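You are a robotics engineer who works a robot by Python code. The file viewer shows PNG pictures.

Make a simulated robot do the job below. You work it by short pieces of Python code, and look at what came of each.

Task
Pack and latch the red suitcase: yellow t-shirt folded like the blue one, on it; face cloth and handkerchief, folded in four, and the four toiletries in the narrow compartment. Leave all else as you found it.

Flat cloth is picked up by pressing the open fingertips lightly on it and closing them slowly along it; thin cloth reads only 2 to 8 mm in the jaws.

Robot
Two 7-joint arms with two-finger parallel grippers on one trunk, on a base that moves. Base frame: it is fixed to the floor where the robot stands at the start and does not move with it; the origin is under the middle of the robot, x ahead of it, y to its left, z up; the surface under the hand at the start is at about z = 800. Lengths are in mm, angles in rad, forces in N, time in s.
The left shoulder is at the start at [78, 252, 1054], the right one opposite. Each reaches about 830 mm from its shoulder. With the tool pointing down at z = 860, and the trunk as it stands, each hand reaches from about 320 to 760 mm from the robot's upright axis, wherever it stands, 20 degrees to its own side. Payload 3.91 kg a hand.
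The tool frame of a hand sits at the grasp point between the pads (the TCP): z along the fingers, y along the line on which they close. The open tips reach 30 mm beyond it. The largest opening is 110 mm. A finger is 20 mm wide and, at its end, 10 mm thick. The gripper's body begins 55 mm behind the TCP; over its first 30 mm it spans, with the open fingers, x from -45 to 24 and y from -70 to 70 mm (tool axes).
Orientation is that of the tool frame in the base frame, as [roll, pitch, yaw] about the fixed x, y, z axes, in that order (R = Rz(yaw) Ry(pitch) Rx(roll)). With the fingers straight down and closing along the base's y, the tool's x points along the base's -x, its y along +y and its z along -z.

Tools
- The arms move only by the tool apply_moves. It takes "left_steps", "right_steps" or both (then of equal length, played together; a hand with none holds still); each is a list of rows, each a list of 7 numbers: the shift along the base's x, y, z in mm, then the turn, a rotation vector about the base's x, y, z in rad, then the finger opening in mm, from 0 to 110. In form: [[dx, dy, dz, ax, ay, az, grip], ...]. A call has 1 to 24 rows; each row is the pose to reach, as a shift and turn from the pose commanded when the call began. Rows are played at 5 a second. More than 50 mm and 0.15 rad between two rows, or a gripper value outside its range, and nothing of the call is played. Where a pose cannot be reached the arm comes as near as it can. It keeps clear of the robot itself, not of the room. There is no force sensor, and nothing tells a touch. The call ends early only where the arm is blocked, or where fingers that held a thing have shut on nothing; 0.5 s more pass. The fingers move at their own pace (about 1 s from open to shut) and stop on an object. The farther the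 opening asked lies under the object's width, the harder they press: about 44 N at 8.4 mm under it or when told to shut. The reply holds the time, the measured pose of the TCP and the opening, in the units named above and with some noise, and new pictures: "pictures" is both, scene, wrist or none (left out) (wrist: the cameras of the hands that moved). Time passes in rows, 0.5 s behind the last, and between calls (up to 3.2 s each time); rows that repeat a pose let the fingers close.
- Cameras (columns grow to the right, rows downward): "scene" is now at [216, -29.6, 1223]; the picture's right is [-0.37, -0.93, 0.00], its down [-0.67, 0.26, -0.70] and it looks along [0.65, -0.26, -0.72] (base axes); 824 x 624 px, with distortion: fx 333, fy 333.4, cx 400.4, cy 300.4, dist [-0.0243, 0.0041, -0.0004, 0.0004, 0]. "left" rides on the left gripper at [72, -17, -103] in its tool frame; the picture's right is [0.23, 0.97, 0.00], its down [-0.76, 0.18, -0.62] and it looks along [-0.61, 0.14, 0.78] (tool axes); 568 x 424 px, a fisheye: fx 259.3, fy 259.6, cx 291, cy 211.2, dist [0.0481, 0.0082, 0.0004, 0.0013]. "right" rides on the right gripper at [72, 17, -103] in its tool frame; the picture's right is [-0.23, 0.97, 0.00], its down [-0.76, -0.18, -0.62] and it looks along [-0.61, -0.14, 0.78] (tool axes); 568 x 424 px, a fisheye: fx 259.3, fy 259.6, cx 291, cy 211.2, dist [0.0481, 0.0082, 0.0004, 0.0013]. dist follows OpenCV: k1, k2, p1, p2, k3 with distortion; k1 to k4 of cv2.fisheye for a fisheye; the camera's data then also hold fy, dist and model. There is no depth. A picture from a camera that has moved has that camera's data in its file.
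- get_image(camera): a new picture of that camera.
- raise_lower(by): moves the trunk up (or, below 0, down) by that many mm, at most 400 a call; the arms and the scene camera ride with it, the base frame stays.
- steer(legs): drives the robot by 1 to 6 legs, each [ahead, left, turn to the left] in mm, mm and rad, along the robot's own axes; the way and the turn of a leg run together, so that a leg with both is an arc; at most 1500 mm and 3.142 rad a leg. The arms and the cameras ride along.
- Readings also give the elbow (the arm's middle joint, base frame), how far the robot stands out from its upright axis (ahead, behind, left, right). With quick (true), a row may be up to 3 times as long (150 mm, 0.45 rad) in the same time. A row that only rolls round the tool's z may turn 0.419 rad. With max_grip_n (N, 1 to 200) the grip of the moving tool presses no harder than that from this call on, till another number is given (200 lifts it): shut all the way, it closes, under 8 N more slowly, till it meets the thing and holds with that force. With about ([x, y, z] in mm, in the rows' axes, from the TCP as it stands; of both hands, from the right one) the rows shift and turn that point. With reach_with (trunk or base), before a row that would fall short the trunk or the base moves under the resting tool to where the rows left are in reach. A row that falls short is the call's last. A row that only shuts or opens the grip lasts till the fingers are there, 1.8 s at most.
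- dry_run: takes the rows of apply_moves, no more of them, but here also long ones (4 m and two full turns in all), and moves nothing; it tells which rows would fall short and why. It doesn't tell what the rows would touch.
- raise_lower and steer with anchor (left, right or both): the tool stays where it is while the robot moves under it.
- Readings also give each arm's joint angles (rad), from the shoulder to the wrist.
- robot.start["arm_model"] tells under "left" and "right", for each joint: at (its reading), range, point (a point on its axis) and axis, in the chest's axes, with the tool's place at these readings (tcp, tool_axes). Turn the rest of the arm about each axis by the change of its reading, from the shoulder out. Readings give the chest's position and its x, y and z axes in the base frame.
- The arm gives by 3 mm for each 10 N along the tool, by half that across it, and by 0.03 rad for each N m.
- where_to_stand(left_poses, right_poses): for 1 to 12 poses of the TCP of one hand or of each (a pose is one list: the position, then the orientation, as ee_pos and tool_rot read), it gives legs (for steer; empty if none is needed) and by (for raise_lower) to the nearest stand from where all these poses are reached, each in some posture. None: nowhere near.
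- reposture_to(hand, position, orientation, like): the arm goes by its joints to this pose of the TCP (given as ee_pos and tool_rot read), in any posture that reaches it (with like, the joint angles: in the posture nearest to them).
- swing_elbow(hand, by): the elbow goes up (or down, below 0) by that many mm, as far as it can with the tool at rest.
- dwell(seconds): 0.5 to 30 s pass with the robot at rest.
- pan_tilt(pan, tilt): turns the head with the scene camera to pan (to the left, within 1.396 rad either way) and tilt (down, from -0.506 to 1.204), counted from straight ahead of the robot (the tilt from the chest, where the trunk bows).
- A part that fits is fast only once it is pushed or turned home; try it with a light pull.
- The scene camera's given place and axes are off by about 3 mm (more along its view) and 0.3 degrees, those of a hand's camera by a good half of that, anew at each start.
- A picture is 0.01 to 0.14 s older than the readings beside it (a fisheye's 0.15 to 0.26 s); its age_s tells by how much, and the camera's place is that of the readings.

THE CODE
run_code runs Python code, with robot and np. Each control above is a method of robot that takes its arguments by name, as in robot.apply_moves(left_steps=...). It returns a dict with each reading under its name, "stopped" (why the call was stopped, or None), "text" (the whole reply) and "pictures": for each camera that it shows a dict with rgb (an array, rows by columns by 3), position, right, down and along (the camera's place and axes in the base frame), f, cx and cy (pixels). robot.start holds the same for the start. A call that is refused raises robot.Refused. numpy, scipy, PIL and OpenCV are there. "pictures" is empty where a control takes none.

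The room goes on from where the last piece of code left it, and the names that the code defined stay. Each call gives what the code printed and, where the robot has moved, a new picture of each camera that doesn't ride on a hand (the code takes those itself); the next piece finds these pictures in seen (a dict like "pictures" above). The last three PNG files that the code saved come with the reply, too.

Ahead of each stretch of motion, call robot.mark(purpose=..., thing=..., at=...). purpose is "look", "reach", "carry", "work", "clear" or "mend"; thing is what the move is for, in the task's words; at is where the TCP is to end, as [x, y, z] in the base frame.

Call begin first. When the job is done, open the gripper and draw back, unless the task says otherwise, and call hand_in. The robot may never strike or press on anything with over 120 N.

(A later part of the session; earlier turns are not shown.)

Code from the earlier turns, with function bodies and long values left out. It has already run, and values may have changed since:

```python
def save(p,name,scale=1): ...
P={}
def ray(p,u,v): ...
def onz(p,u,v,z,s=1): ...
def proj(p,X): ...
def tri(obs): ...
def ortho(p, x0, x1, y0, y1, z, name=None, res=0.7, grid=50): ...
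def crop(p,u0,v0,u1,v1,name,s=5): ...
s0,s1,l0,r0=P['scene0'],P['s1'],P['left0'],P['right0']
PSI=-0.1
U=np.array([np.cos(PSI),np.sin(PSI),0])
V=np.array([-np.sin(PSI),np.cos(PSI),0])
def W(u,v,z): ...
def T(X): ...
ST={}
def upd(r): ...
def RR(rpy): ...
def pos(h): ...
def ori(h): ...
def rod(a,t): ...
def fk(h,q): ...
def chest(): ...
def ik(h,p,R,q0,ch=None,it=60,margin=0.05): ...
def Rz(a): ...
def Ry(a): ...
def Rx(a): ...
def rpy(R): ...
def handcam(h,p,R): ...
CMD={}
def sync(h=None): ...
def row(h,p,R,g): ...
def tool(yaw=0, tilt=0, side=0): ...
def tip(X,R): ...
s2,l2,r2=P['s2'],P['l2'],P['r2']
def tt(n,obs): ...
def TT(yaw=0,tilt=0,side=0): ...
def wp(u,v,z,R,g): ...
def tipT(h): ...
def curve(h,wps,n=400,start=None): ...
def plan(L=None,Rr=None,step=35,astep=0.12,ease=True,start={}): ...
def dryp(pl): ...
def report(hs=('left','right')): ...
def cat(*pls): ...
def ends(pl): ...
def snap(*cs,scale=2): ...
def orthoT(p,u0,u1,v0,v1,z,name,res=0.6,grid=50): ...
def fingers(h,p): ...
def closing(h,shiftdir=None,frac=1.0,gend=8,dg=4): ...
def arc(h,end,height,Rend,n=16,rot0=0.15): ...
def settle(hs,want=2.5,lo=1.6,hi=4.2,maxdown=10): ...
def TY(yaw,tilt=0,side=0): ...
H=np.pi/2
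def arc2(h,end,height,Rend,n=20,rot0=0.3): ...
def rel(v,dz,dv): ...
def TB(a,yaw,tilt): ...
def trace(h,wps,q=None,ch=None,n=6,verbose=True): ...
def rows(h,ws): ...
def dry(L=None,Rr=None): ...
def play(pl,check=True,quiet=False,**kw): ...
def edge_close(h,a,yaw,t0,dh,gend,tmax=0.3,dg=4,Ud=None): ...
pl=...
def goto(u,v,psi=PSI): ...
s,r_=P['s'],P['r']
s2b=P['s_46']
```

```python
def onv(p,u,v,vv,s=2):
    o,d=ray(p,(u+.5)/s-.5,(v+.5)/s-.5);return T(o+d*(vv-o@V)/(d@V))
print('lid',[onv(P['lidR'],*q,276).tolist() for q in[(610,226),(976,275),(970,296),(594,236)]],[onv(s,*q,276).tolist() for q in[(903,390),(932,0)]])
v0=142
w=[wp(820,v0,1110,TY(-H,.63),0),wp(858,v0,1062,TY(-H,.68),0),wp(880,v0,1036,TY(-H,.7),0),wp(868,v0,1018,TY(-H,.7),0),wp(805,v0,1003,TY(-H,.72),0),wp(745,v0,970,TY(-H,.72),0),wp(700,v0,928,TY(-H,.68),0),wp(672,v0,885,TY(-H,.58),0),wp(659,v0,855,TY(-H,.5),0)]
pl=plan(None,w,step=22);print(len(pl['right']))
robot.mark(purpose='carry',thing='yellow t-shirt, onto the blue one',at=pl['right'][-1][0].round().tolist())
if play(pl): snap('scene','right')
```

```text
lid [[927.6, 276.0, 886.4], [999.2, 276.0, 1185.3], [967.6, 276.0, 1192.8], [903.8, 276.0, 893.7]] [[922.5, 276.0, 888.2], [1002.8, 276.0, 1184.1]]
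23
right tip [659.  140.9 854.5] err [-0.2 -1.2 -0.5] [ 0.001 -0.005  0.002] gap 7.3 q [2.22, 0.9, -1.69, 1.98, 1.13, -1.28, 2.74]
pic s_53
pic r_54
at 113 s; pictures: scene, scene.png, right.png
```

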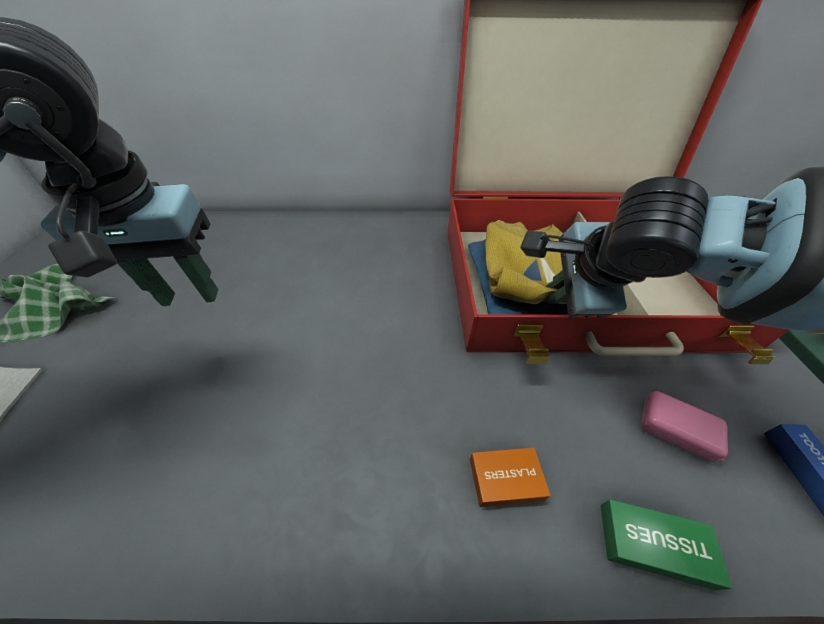

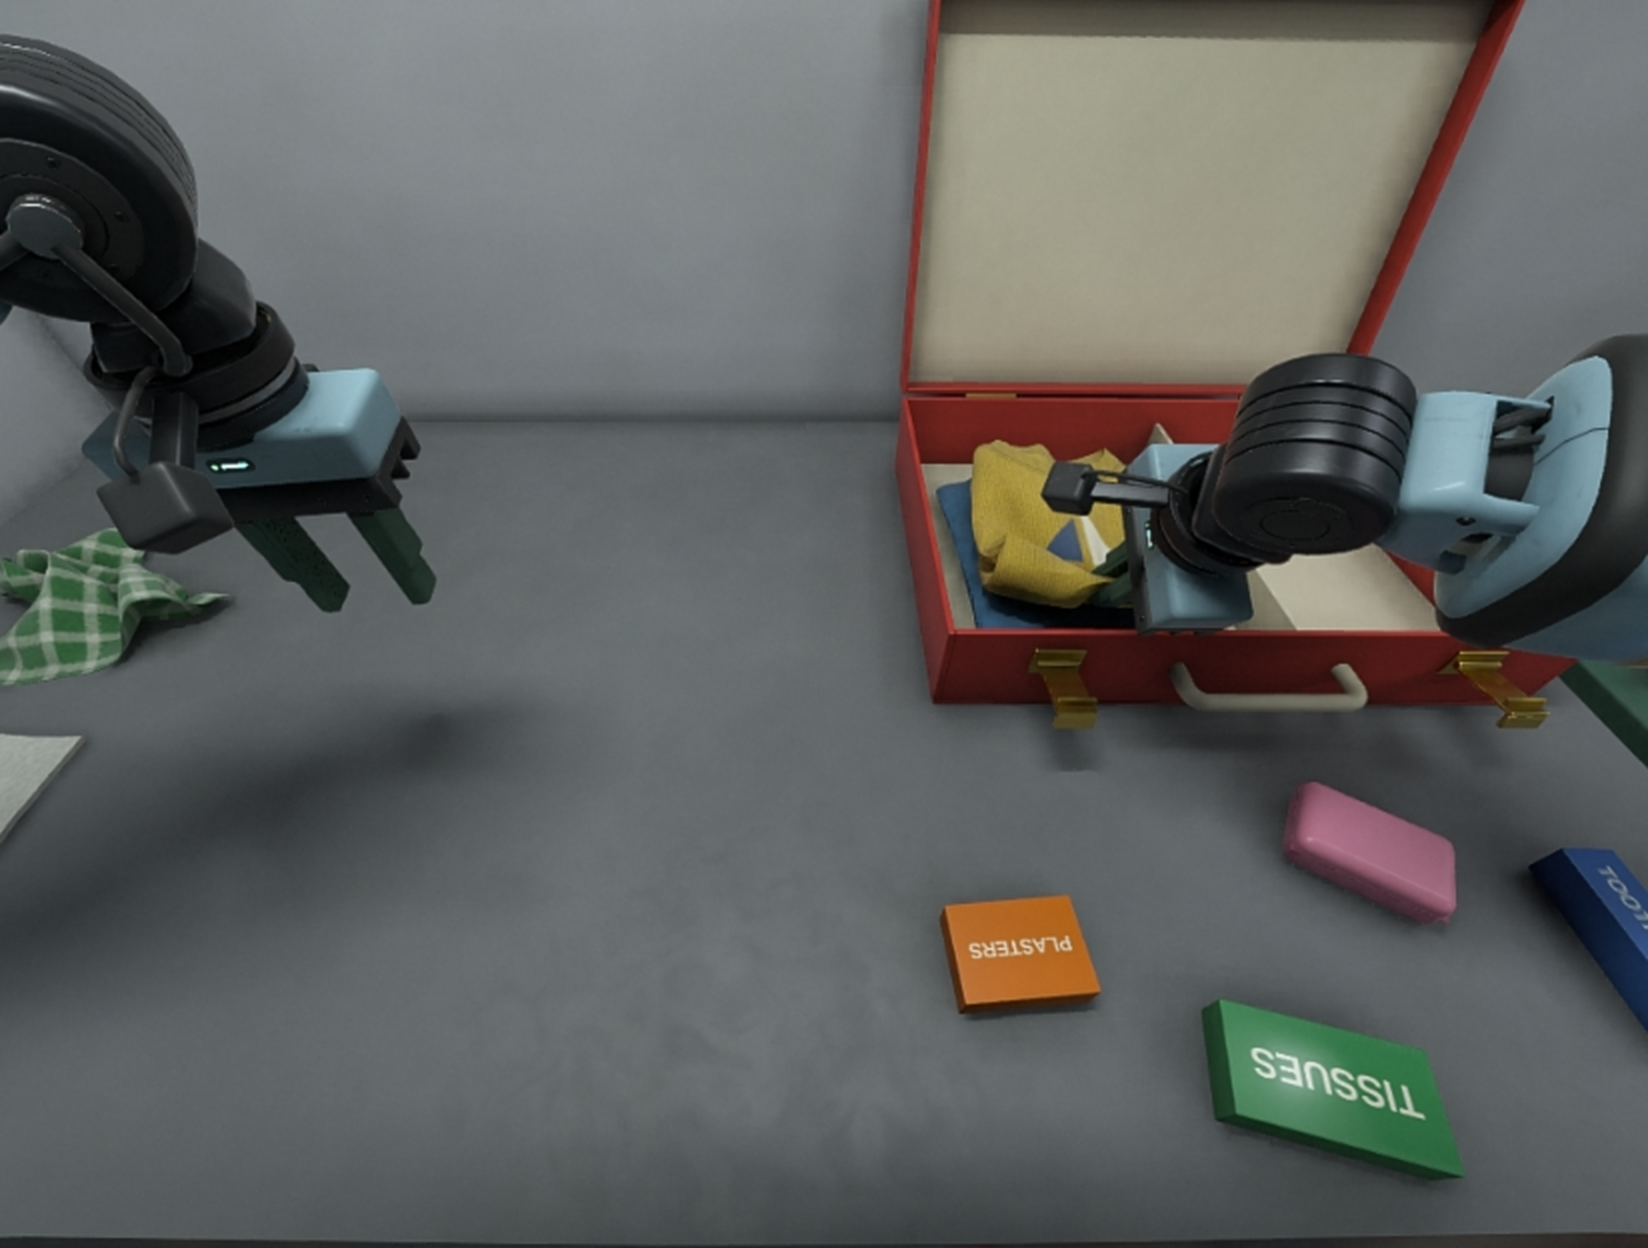

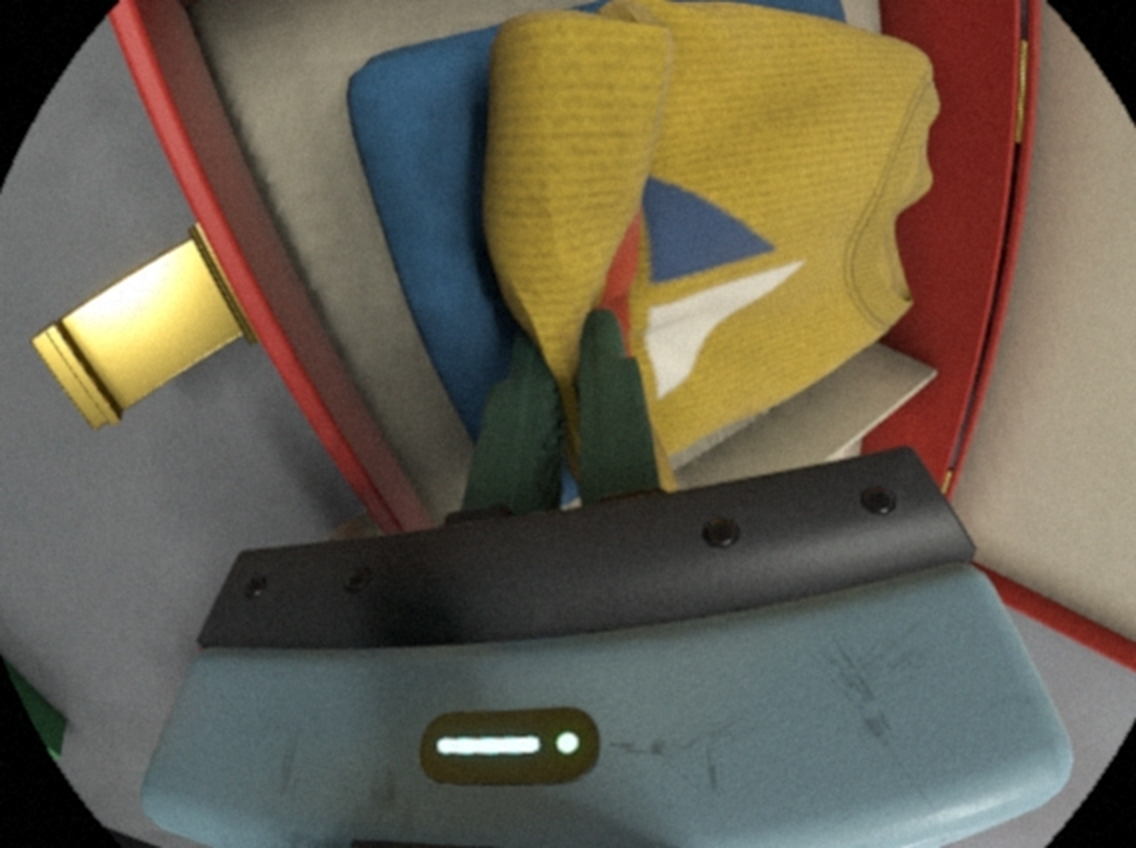

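```python
s,r_=P['s'],P['r']
crop(s,455,205,610,325,'c1.png',9)
tt('shoulder L',[(s,975,449,2),(r_,925,55,2)])
tt('collar L',[(s,1000,441,2),(r_,940,103,2)])
tt('bump',[(s,1040,445,2),(r_,932,182,2)])
tt('collar R',[(s,1108,448,2),(r_,913,301,2)])
tt('sail tip',[(s,1071,517,2),(r_,776,247,2)])
tt('wsail tip',[(s,1078,517,2),(r_,806,260,2)])
tt('sail corner',[(s,1047,548,2),(r_,648,177,2)])
tt('fold corner',[(s,1005,537,2),(r_,672,28,2)])
```

```text
shoulder L [891.5 199.6 834.4] [3.6, 3.6]
collar L [899.4 173.6 839.1] [4.0, 4.0]
bump [917.3 123.4 825. ] [2.9, 2.9]
collar R [958.6  21.5 796. ] [2.7, 2.7]
sail tip [649.2 194.1 941.5] [1.8, 1.8]
wsail tip [708.6 159.4 894.8] [0.7, 0.7]
sail corner [662.6 195.1 900.5] [3.1, 3.1]
fold corner [684.5 220.  889.7] [3.8, 3.8]
at 113 s; pictures: c1.png
```

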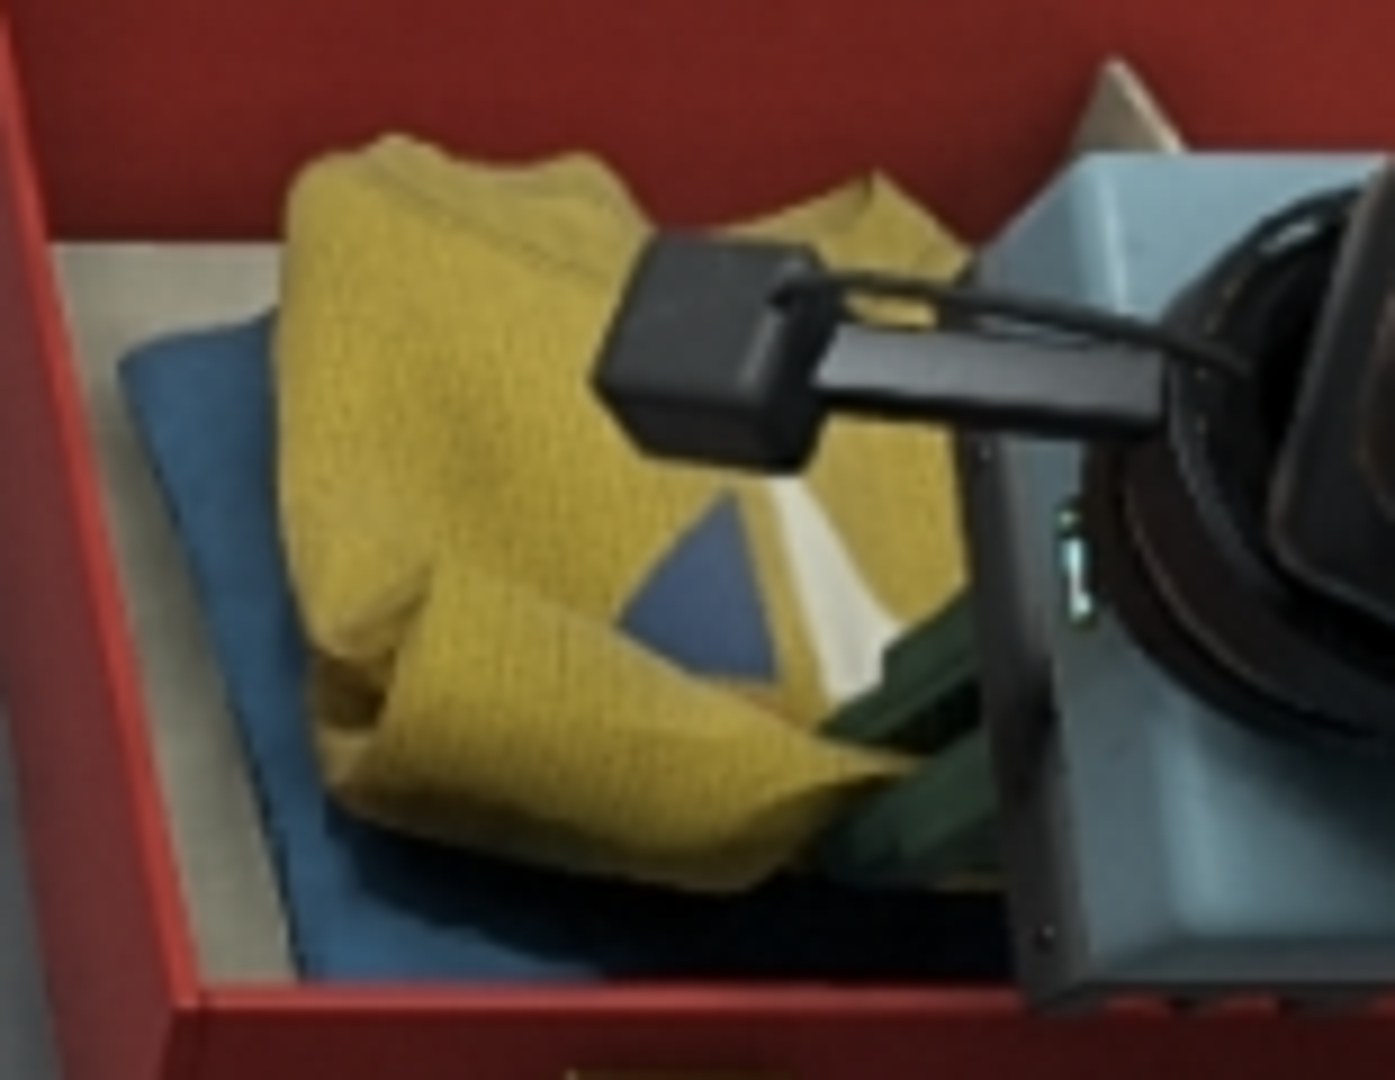

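```python
for tl in(1.05,0.95,0.85,0.75):
    w=[wp(660,141,880,TB(0.08,-H,0.65),0),wp(650,142,897,TB(0.16,-H,(tl+0.65)/2+0.05),0),wp(634,143,897,TB(0.2,-H,tl),0)]
    pl=plan(None,w,step=12,astep=0.1);t=dryp(pl);print(tl,t[:160])
    if 'short' not in t: break
robot.mark(purpose='carry',thing='yellow t-shirt, draw it straight on the blue one',at=pl['right'][-1][0].round().tolist())
if play(pl): snap('scene','right')
```

```text
1.05 every row is in reach
right tip [633.9 142.  897. ] err [-0.  -1.1  0.2] [0.002 0.006 0.003] gap 7.1 q [2.1, 1.18, -1.7, 2.36, 0.42, -1.02, 2.93]
pic s_55
pic r_56
at 115 s; pictures: scene, scene.png, right.png
```

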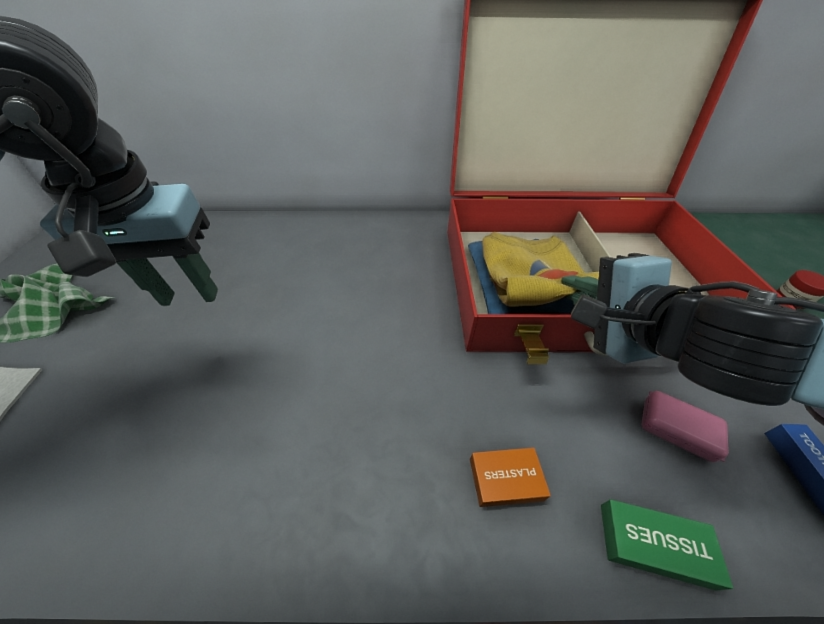

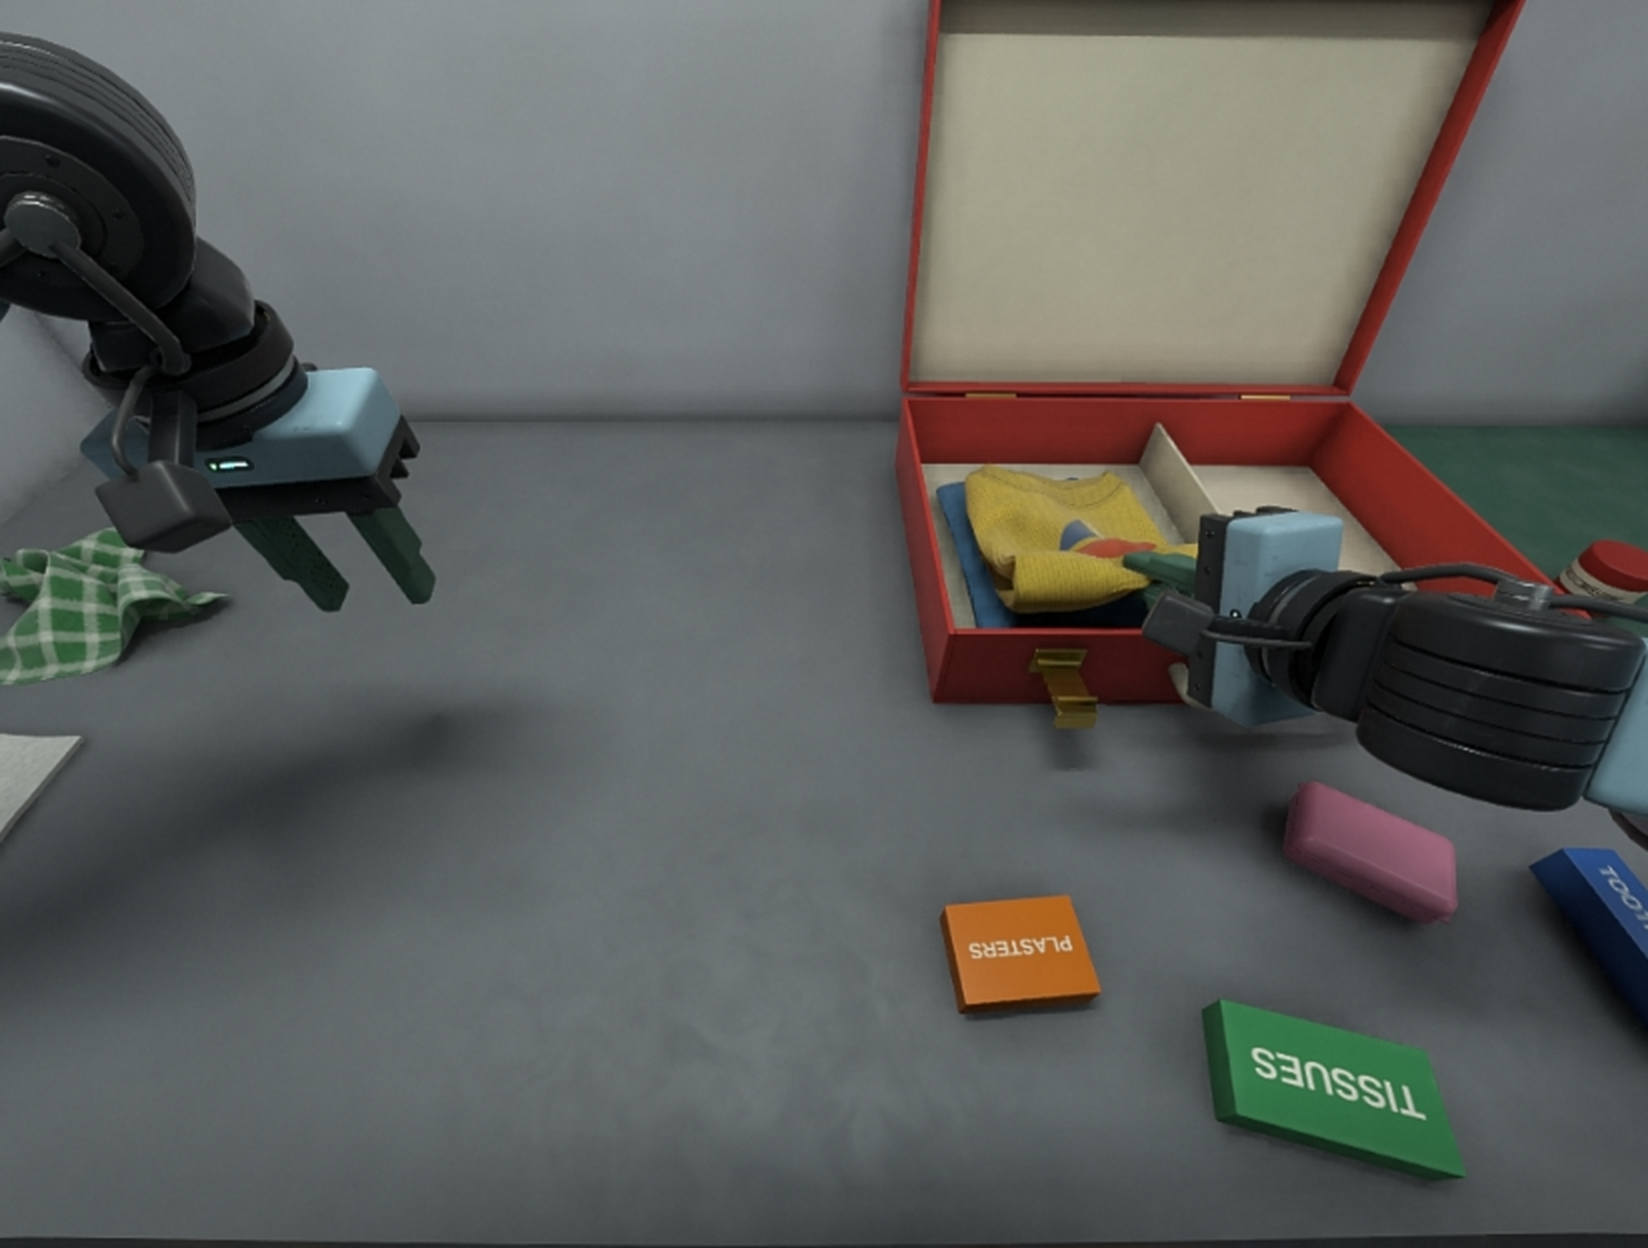

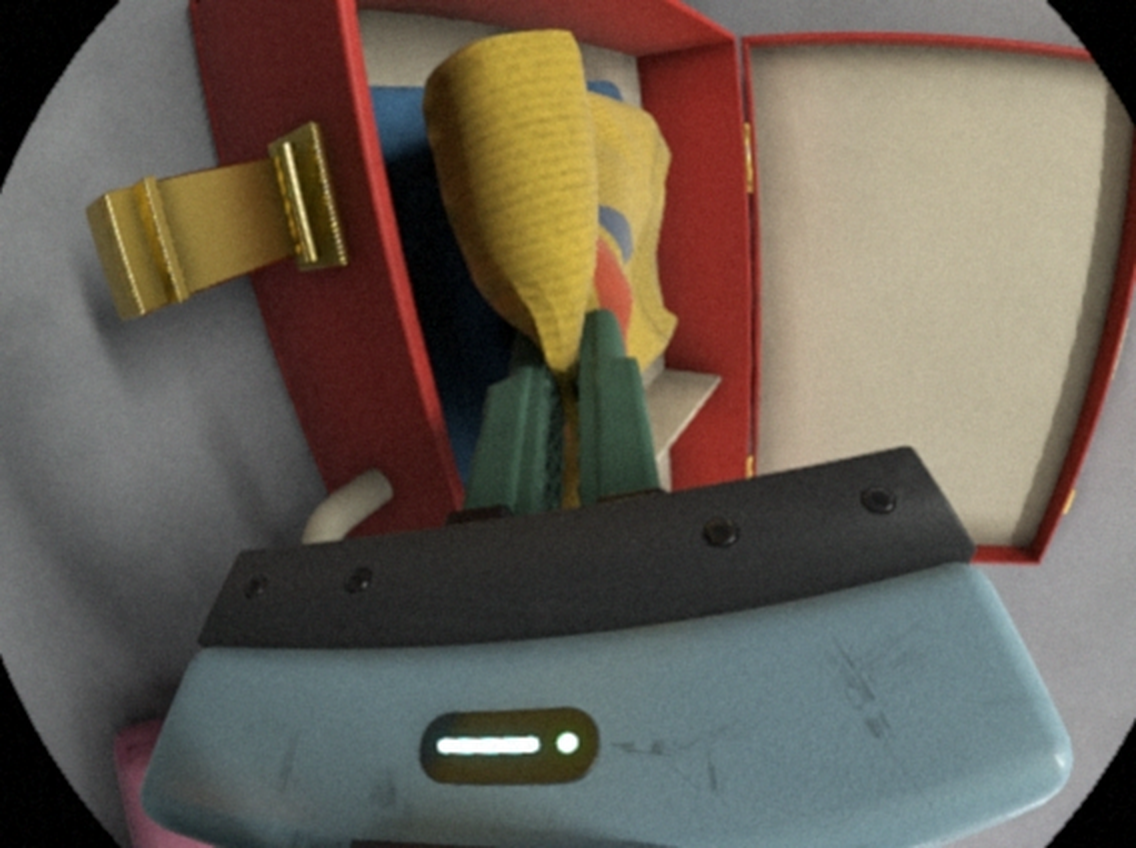

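```python
P['latchL']=P['r']
Rc=CMD['right'][1]
w=[wp(636,145,899,Rc,14),wp(636,145,903,Rc,24),wp(628,145,908,Rc,26),wp(612,143,917,Rc,26),wp(595,140,932,TB(0.16,-H*0.97,0.97),26),wp(585,136,955,TB(0.1,-H*0.92,0.88),24)]
robot.mark(purpose='clear',thing='yellow t-shirt',at=w[-1][0].round().tolist())
if play({'right':w}): snap('scene','right');crop(P['s'],455,205,625,325,'c1.png',9)
```

```text
right tip [585.  135.2 955.1] err [ 0.  -0.7  0.2] [-0.004  0.003  0.002] gap 24.1 q [2.26, 1.17, -1.52, 2.47, 0.88, -1.34, 2.73]
pic s_57
pic r_58
at 117 s; pictures: scene, scene.png, right.png, c1.png
```

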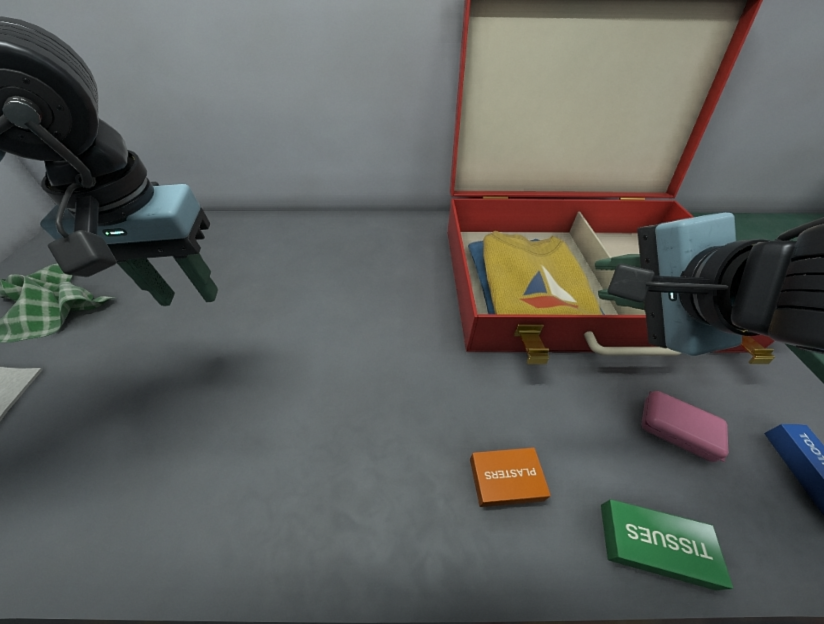

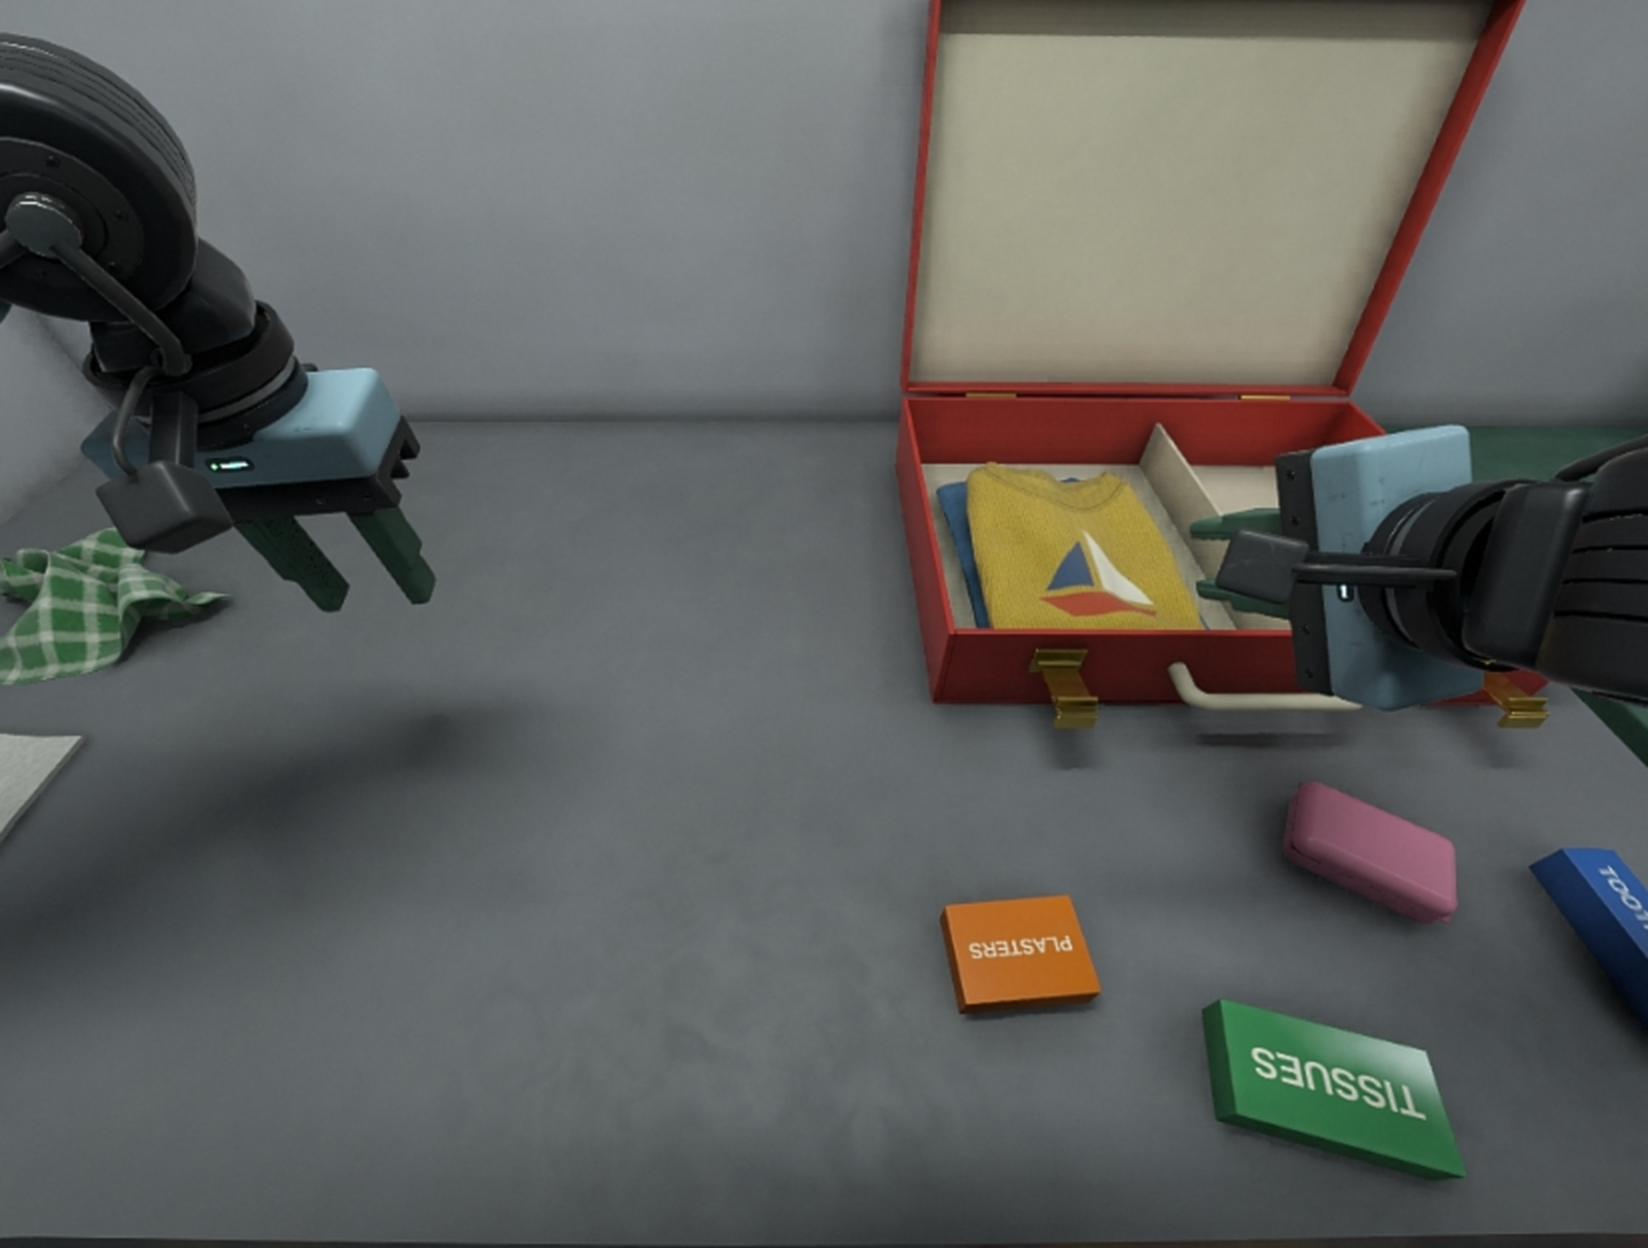

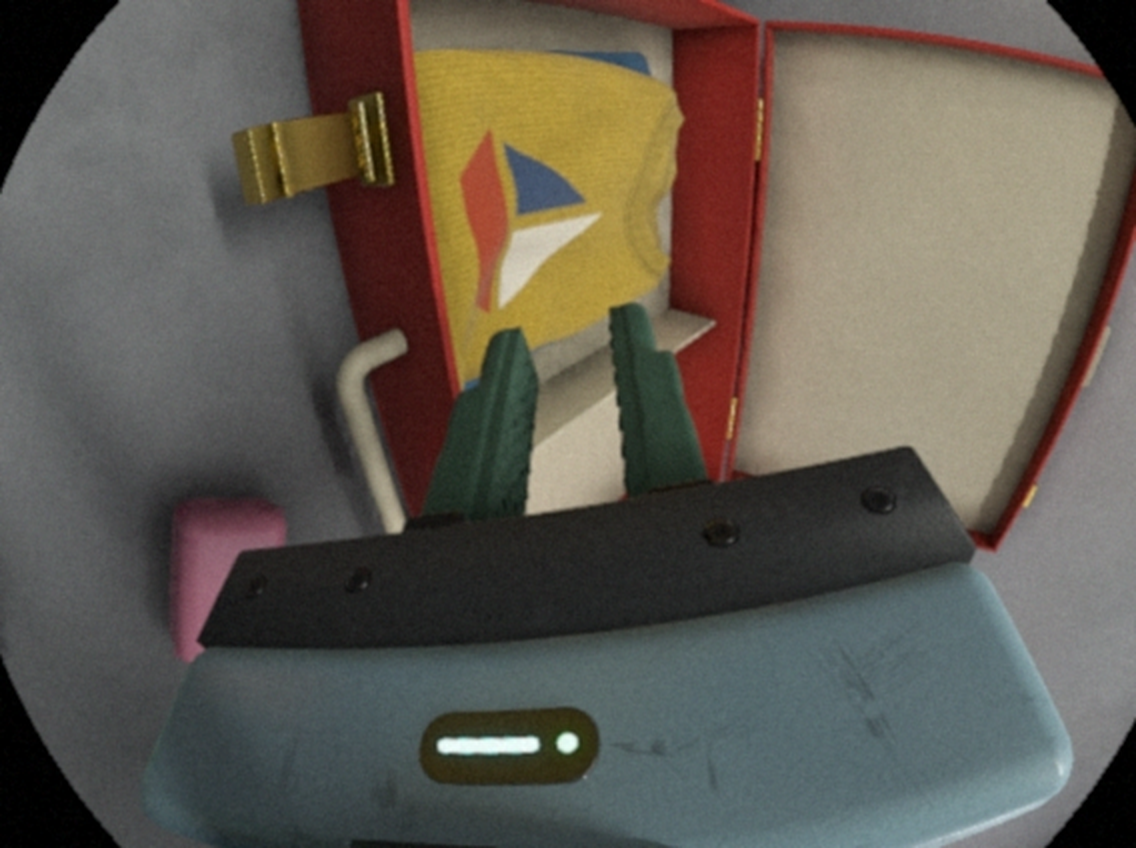

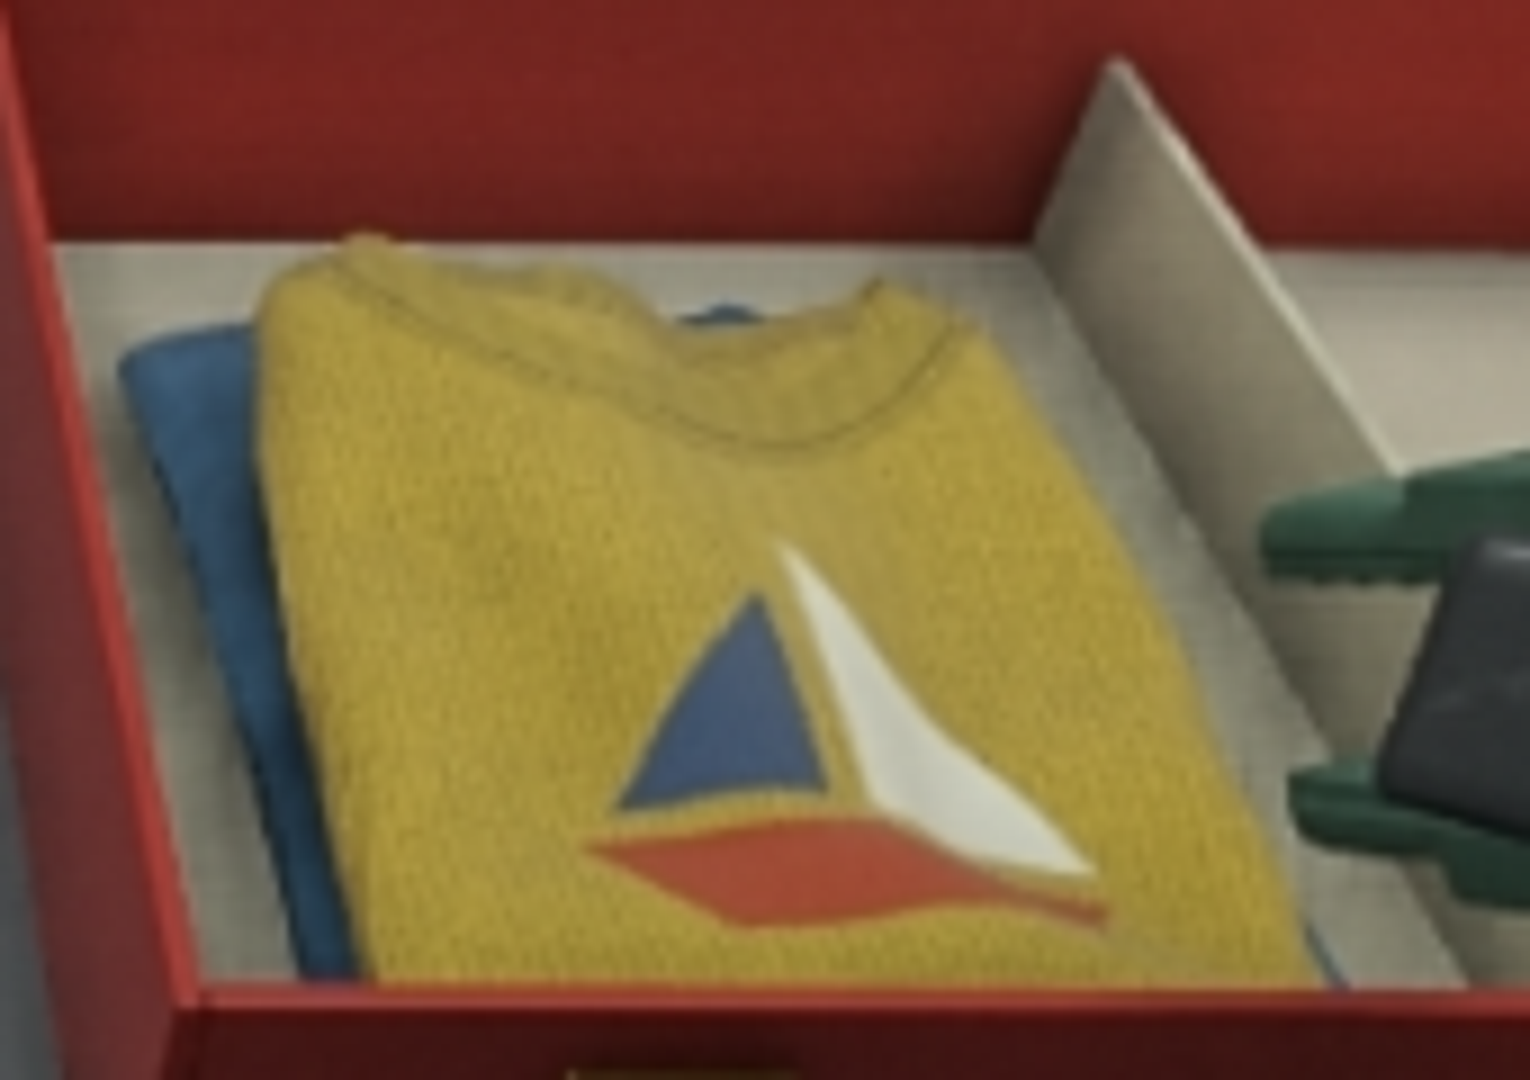

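```python
s,r_=P['s'],P['r']
c=lambda x,y:(455+(x+.5)/9-.5,205+(y+.5)/9-.5)
for n,a_,b_ in[('wsail tip',(778,540),(603,212)),('bsail tip',(757,592),(586,202)),('bsail L',(613,812),(504,143)),('bsail R',(828,790),(517,214)),('wsail R',(1097,875),(499,308)),('hull L',(580,850),(491,128)),('collar L',(360,235),(683,118)),('collar R',(885,280),(670,265)),('neck',(780,462),(625,215))]:
    tt(n,[(s,*c(*a_)),(r_,*b_,2)])
print([T(onz(s,*c(*q),840)).tolist() for q in[(262,300),(262,480),(300,700),(370,980),(975,320),(1130,560),(1310,980)]])
```

```text
wsail tip [737.3 136.1 850.7] [5.4, 5.4]
bsail tip [718.5 145.9 853.4] [5.6, 5.6]
bsail L [659.  186.5 854.1] [5.8, 5.8]
bsail R [654.9 153.  863.7] [5.8, 5.8]
wsail R [636.  112.1 864.1] [5.4, 5.4]
hull L [650.8 194.3 854. ] [5.1, 5.1]
collar L [864.5 190.  833.3] [6.3, 6.3]
collar R [884.7  57.  810.2] [4.7, 4.7]
neck [760.  129.8 851.4] [5.9, 5.9]
[[840.1, 215.4, 840.0], [777.2, 226.1, 840.0], [711.0, 230.2, 840.0], [640.0, 230.9, 840.0], [834.1, 60.4, 840.0], [753.1, 56.6, 840.0], [640.5, 67.2, 840.0]]
at 117 s; pictures: none, as the robot has not moved
```

```python
print('wall',[T(onz(s2,*q,801,2)).tolist() for q in[(0,700),(140,560),(288,420)]],[T(onz(s1,*q,801,2)).tolist() for q in[(610,332),(740,303),(878,276)]])
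print('cloth',[T(onz(s2,*q,804,2)).tolist() for q in[(114,1163),(361,717),(32,713),(200,707)]],T(onz(l2,1135,190,806,2)),T(onz(s1,533,377,804,2)))
orthoT(s2,250,900,820,1250,803,'o1.png',0.55)
crop(s2,95,245,240,345,'c1.png',10)
```

```text
wall [[577.2, 1219.2, 801.0], [742.5, 1219.5, 801.0], [998.5, 1211.1, 801.0]] [[461.1, 1208.8, 801.0], [708.3, 1221.8, 801.0], [1012.4, 1222.1, 801.0]]
cloth [[295.5, 922.5, 804.0], [558.8, 916.8, 804.0], [562.6, 1178.6, 804.0], [568.2, 1048.2, 804.0]] [ 291.6 1196.2  806. ] [ 307.1 1092.1  804. ]
at 117 s; pictures: o1.png, c1.png
```

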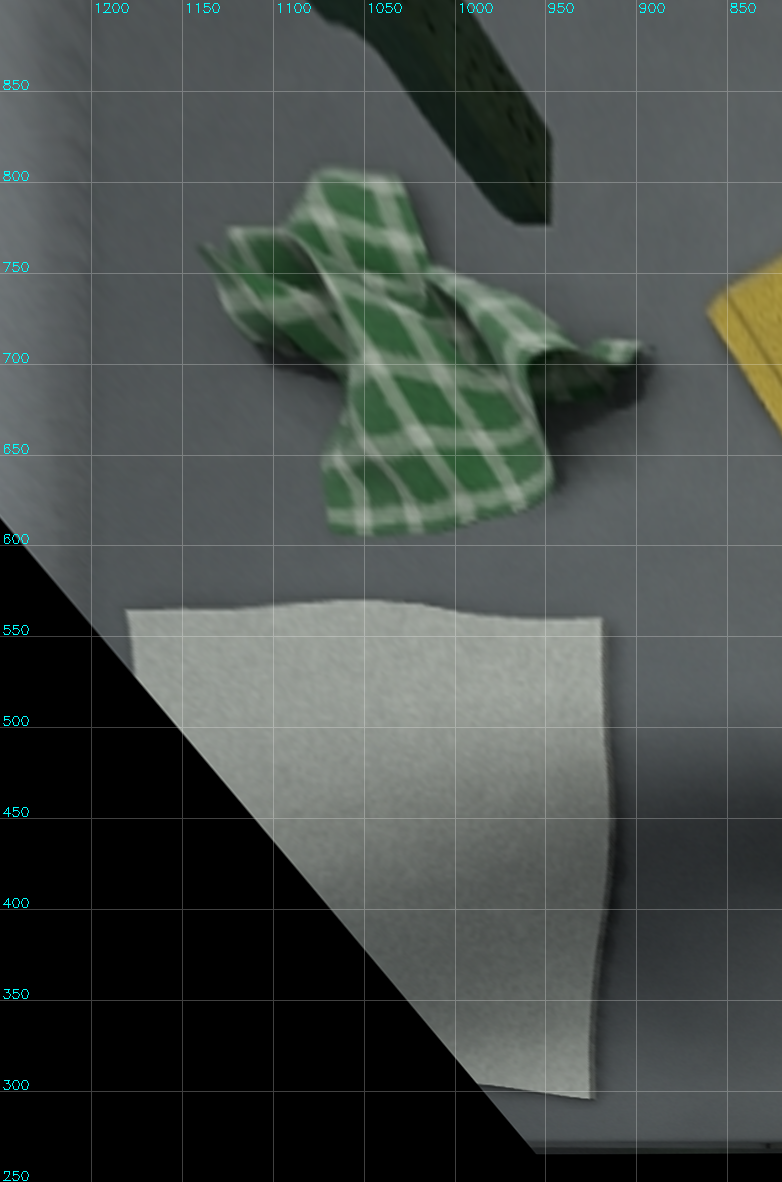

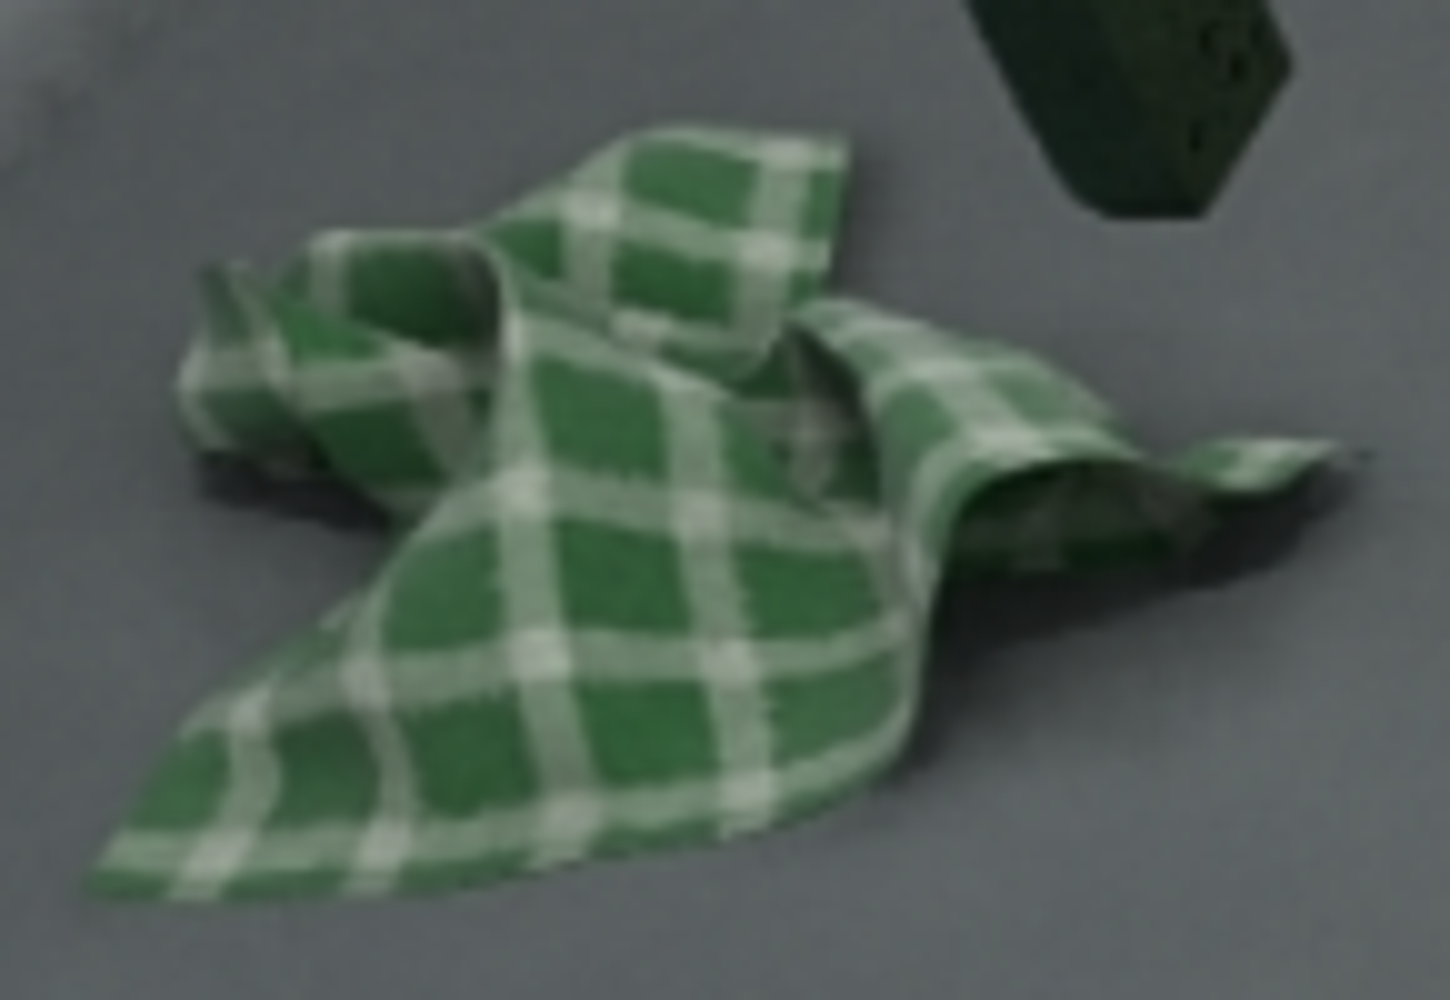

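```python
def base(): x,y,th=ST['robot x, y, heading'];return T([x,y,0])[:2]
du,dv=base()-np.array([55,510])
def sh(w): return [(p+du*U+dv*V,R,g) for p,R,g in w]
Ld=[wp(470,880,900,TY(H/2),100),wp(440,945,830,TY(H),100),wp(440,945,803,TY(H),100),wp(520,700,803,TY(H),100),wp(615,435,803,TY(H),100),wp(620,500,850,TY(H),50)]
for yr in(-H,H):
    Rd=[wp(520,220,960,TY(-H if yr<0 else -0.5,0.5),40),wp(500,200,960,TY(-H if yr<0 else 0.5,0.3),40)]+[wp(500,200,960,TY(yr,0.2),40)]*4
    seq=[(725,830,0),(725,802,0),(640,910,0.4),(520,815,0.9),(470,825,0.8)]
    print(yr,dry(sh(Ld+[wp(u,540+116,z,TY(H,t),30) for u,z,t in seq]),sh(Rd+[wp(u,540-116,z,TY(yr,t),30) for u,z,t in seq]))[:500])
trace('left',sh(Ld))
```

```text
-1.5707963267948966 left hand would fall short: row 11 (row 11: joint 4 at its end (1 is at the shoulder); short by 42.0 mm and 0.087 rad; the last pose is in reach with the trunk moved by 100.0 mm; with reach_with the robot looks for a place from which the rows are in reach)
right hand would fall short: row 11 (row 11: joint 6, 7 at its end (1 is at the shoulder); short by 23.0 mm and 0.052 rad; the last pose is in reach with the trunk moved by 50.0 mm; with reach_with the robot looks for a place from which the ro
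1.5707963267948966 left hand would fall short: row 11 (row 11: joint 4 at its end (1 is at the shoulder); short by 42.0 mm and 0.087 rad; the last pose is in reach with the trunk moved by 100.0 mm; with reach_with the robot looks for a place from which the rows are in reach)
right hand would fall short: row 11 (row 11: joint 4 at its end (1 is at the shoulder); short by 4.0 mm and 0.0 rad; the last pose is in reach with the trunk moved by 50.0 mm; with reach_with the robot looks for a place from which the rows are
[487.7 744.7 930. ] [ 2.43  1.32 -1.68  2.13 -1.42  1.68 -1.55] 0.0 0.0 elbow [ 255.1  944.1 1082.5]
[457.7 809.7 860. ] [ 2.33  1.54 -1.78  2.15 -1.57  1.55 -0.96] 0.0 0.0 elbow [ 188.3  960.3 1055.4]
[457.7 809.7 833. ] [ 2.29  1.53 -1.82  2.15 -1.62  1.48 -0.96] 0.0 0.0 elbow [ 189.7  960.1 1052.5]
[537.7 564.7 833. ] [ 2.24  0.77 -1.78  2.01 -1.57  1.41 -0.34] 0.0 0.0 elbow [ 407.2  840.2 1071.9]
[632.7 299.7 833. ] [ 2.16 -0.11 -1.71  1.04 -1.49  1.46 -0.43] 0.2 0.0 elbow [ 477.3  564.7 1055. ]
[637.7 364.7 880. ] [ 2.24  0.09 -1.67  1.24 -1.45  1.51 -0.43] 0.2 0.0 elbow [ 482.1  631.  1083.7]
at 117 s; pictures: scene
```

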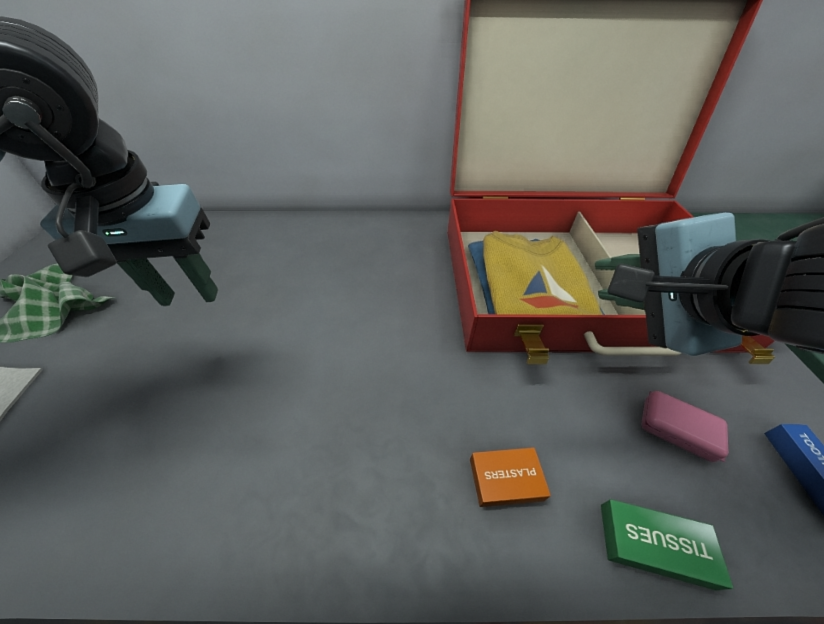

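```python
robot.mark(purpose='reach',thing='face cloth',at=W(450,945,860).round().tolist())
goto(52,505)
pl=plan([wp(520,830,915,TY(0.6,0.05),70),wp(480,900,870,TY(1.2),100),wp(450,945,832,TY(H),100)],[wp(550,260,965,TY(-0.8,0.55),30),wp(530,250,965,TY(0.0,0.3),30),wp(525,240,960,TY(0.7,0.2),30)],step=40,astep=0.145)
print(len(pl['left']))
if play(pl): print(ST['stands out'],T(ST['left_elbow']));snap('scene','left')
```

```text
stopped None base [ 52.6 507.    0. ] -0.095 out [530.0, 310.0, 560.0, 610.0] t 118.5
left tip [542.  752.9 950.5] err [0. 0. 0.] [0. 0. 0.] gap 40.1 q [2.45, 0.92, -1.6, 1.96, -1.4, 1.65, -1.99]
right tip [563.  262.2 954.4] err [0. 0. 0.] [0. 0. 0.] gap 24.1 q [2.26, 1.17, -1.52, 2.47, 0.88, -1.34, 2.74]
17
left tip [449.6 946.4 831.6] err [-0.4  1.3 -0.4] [ 0.002 -0.001 -0.001] gap 99.1 q [2.28, 1.52, -1.72, 2.1, -1.57, 1.56, -0.99]
right tip [524.8 240.7 960.2] err [-0.1  0.7  0.2] [0.    0.003 0.001] gap 30.2 q [2.44, 1.02, -1.53, 2.09, 1.68, -1.65, 0.38]
[510.0, 310.0, 650.0, 590.0] [ 176.1 1089.  1056. ]
pic s_59
pic l_60
at 122 s; pictures: scene, scene.png, left.png
```

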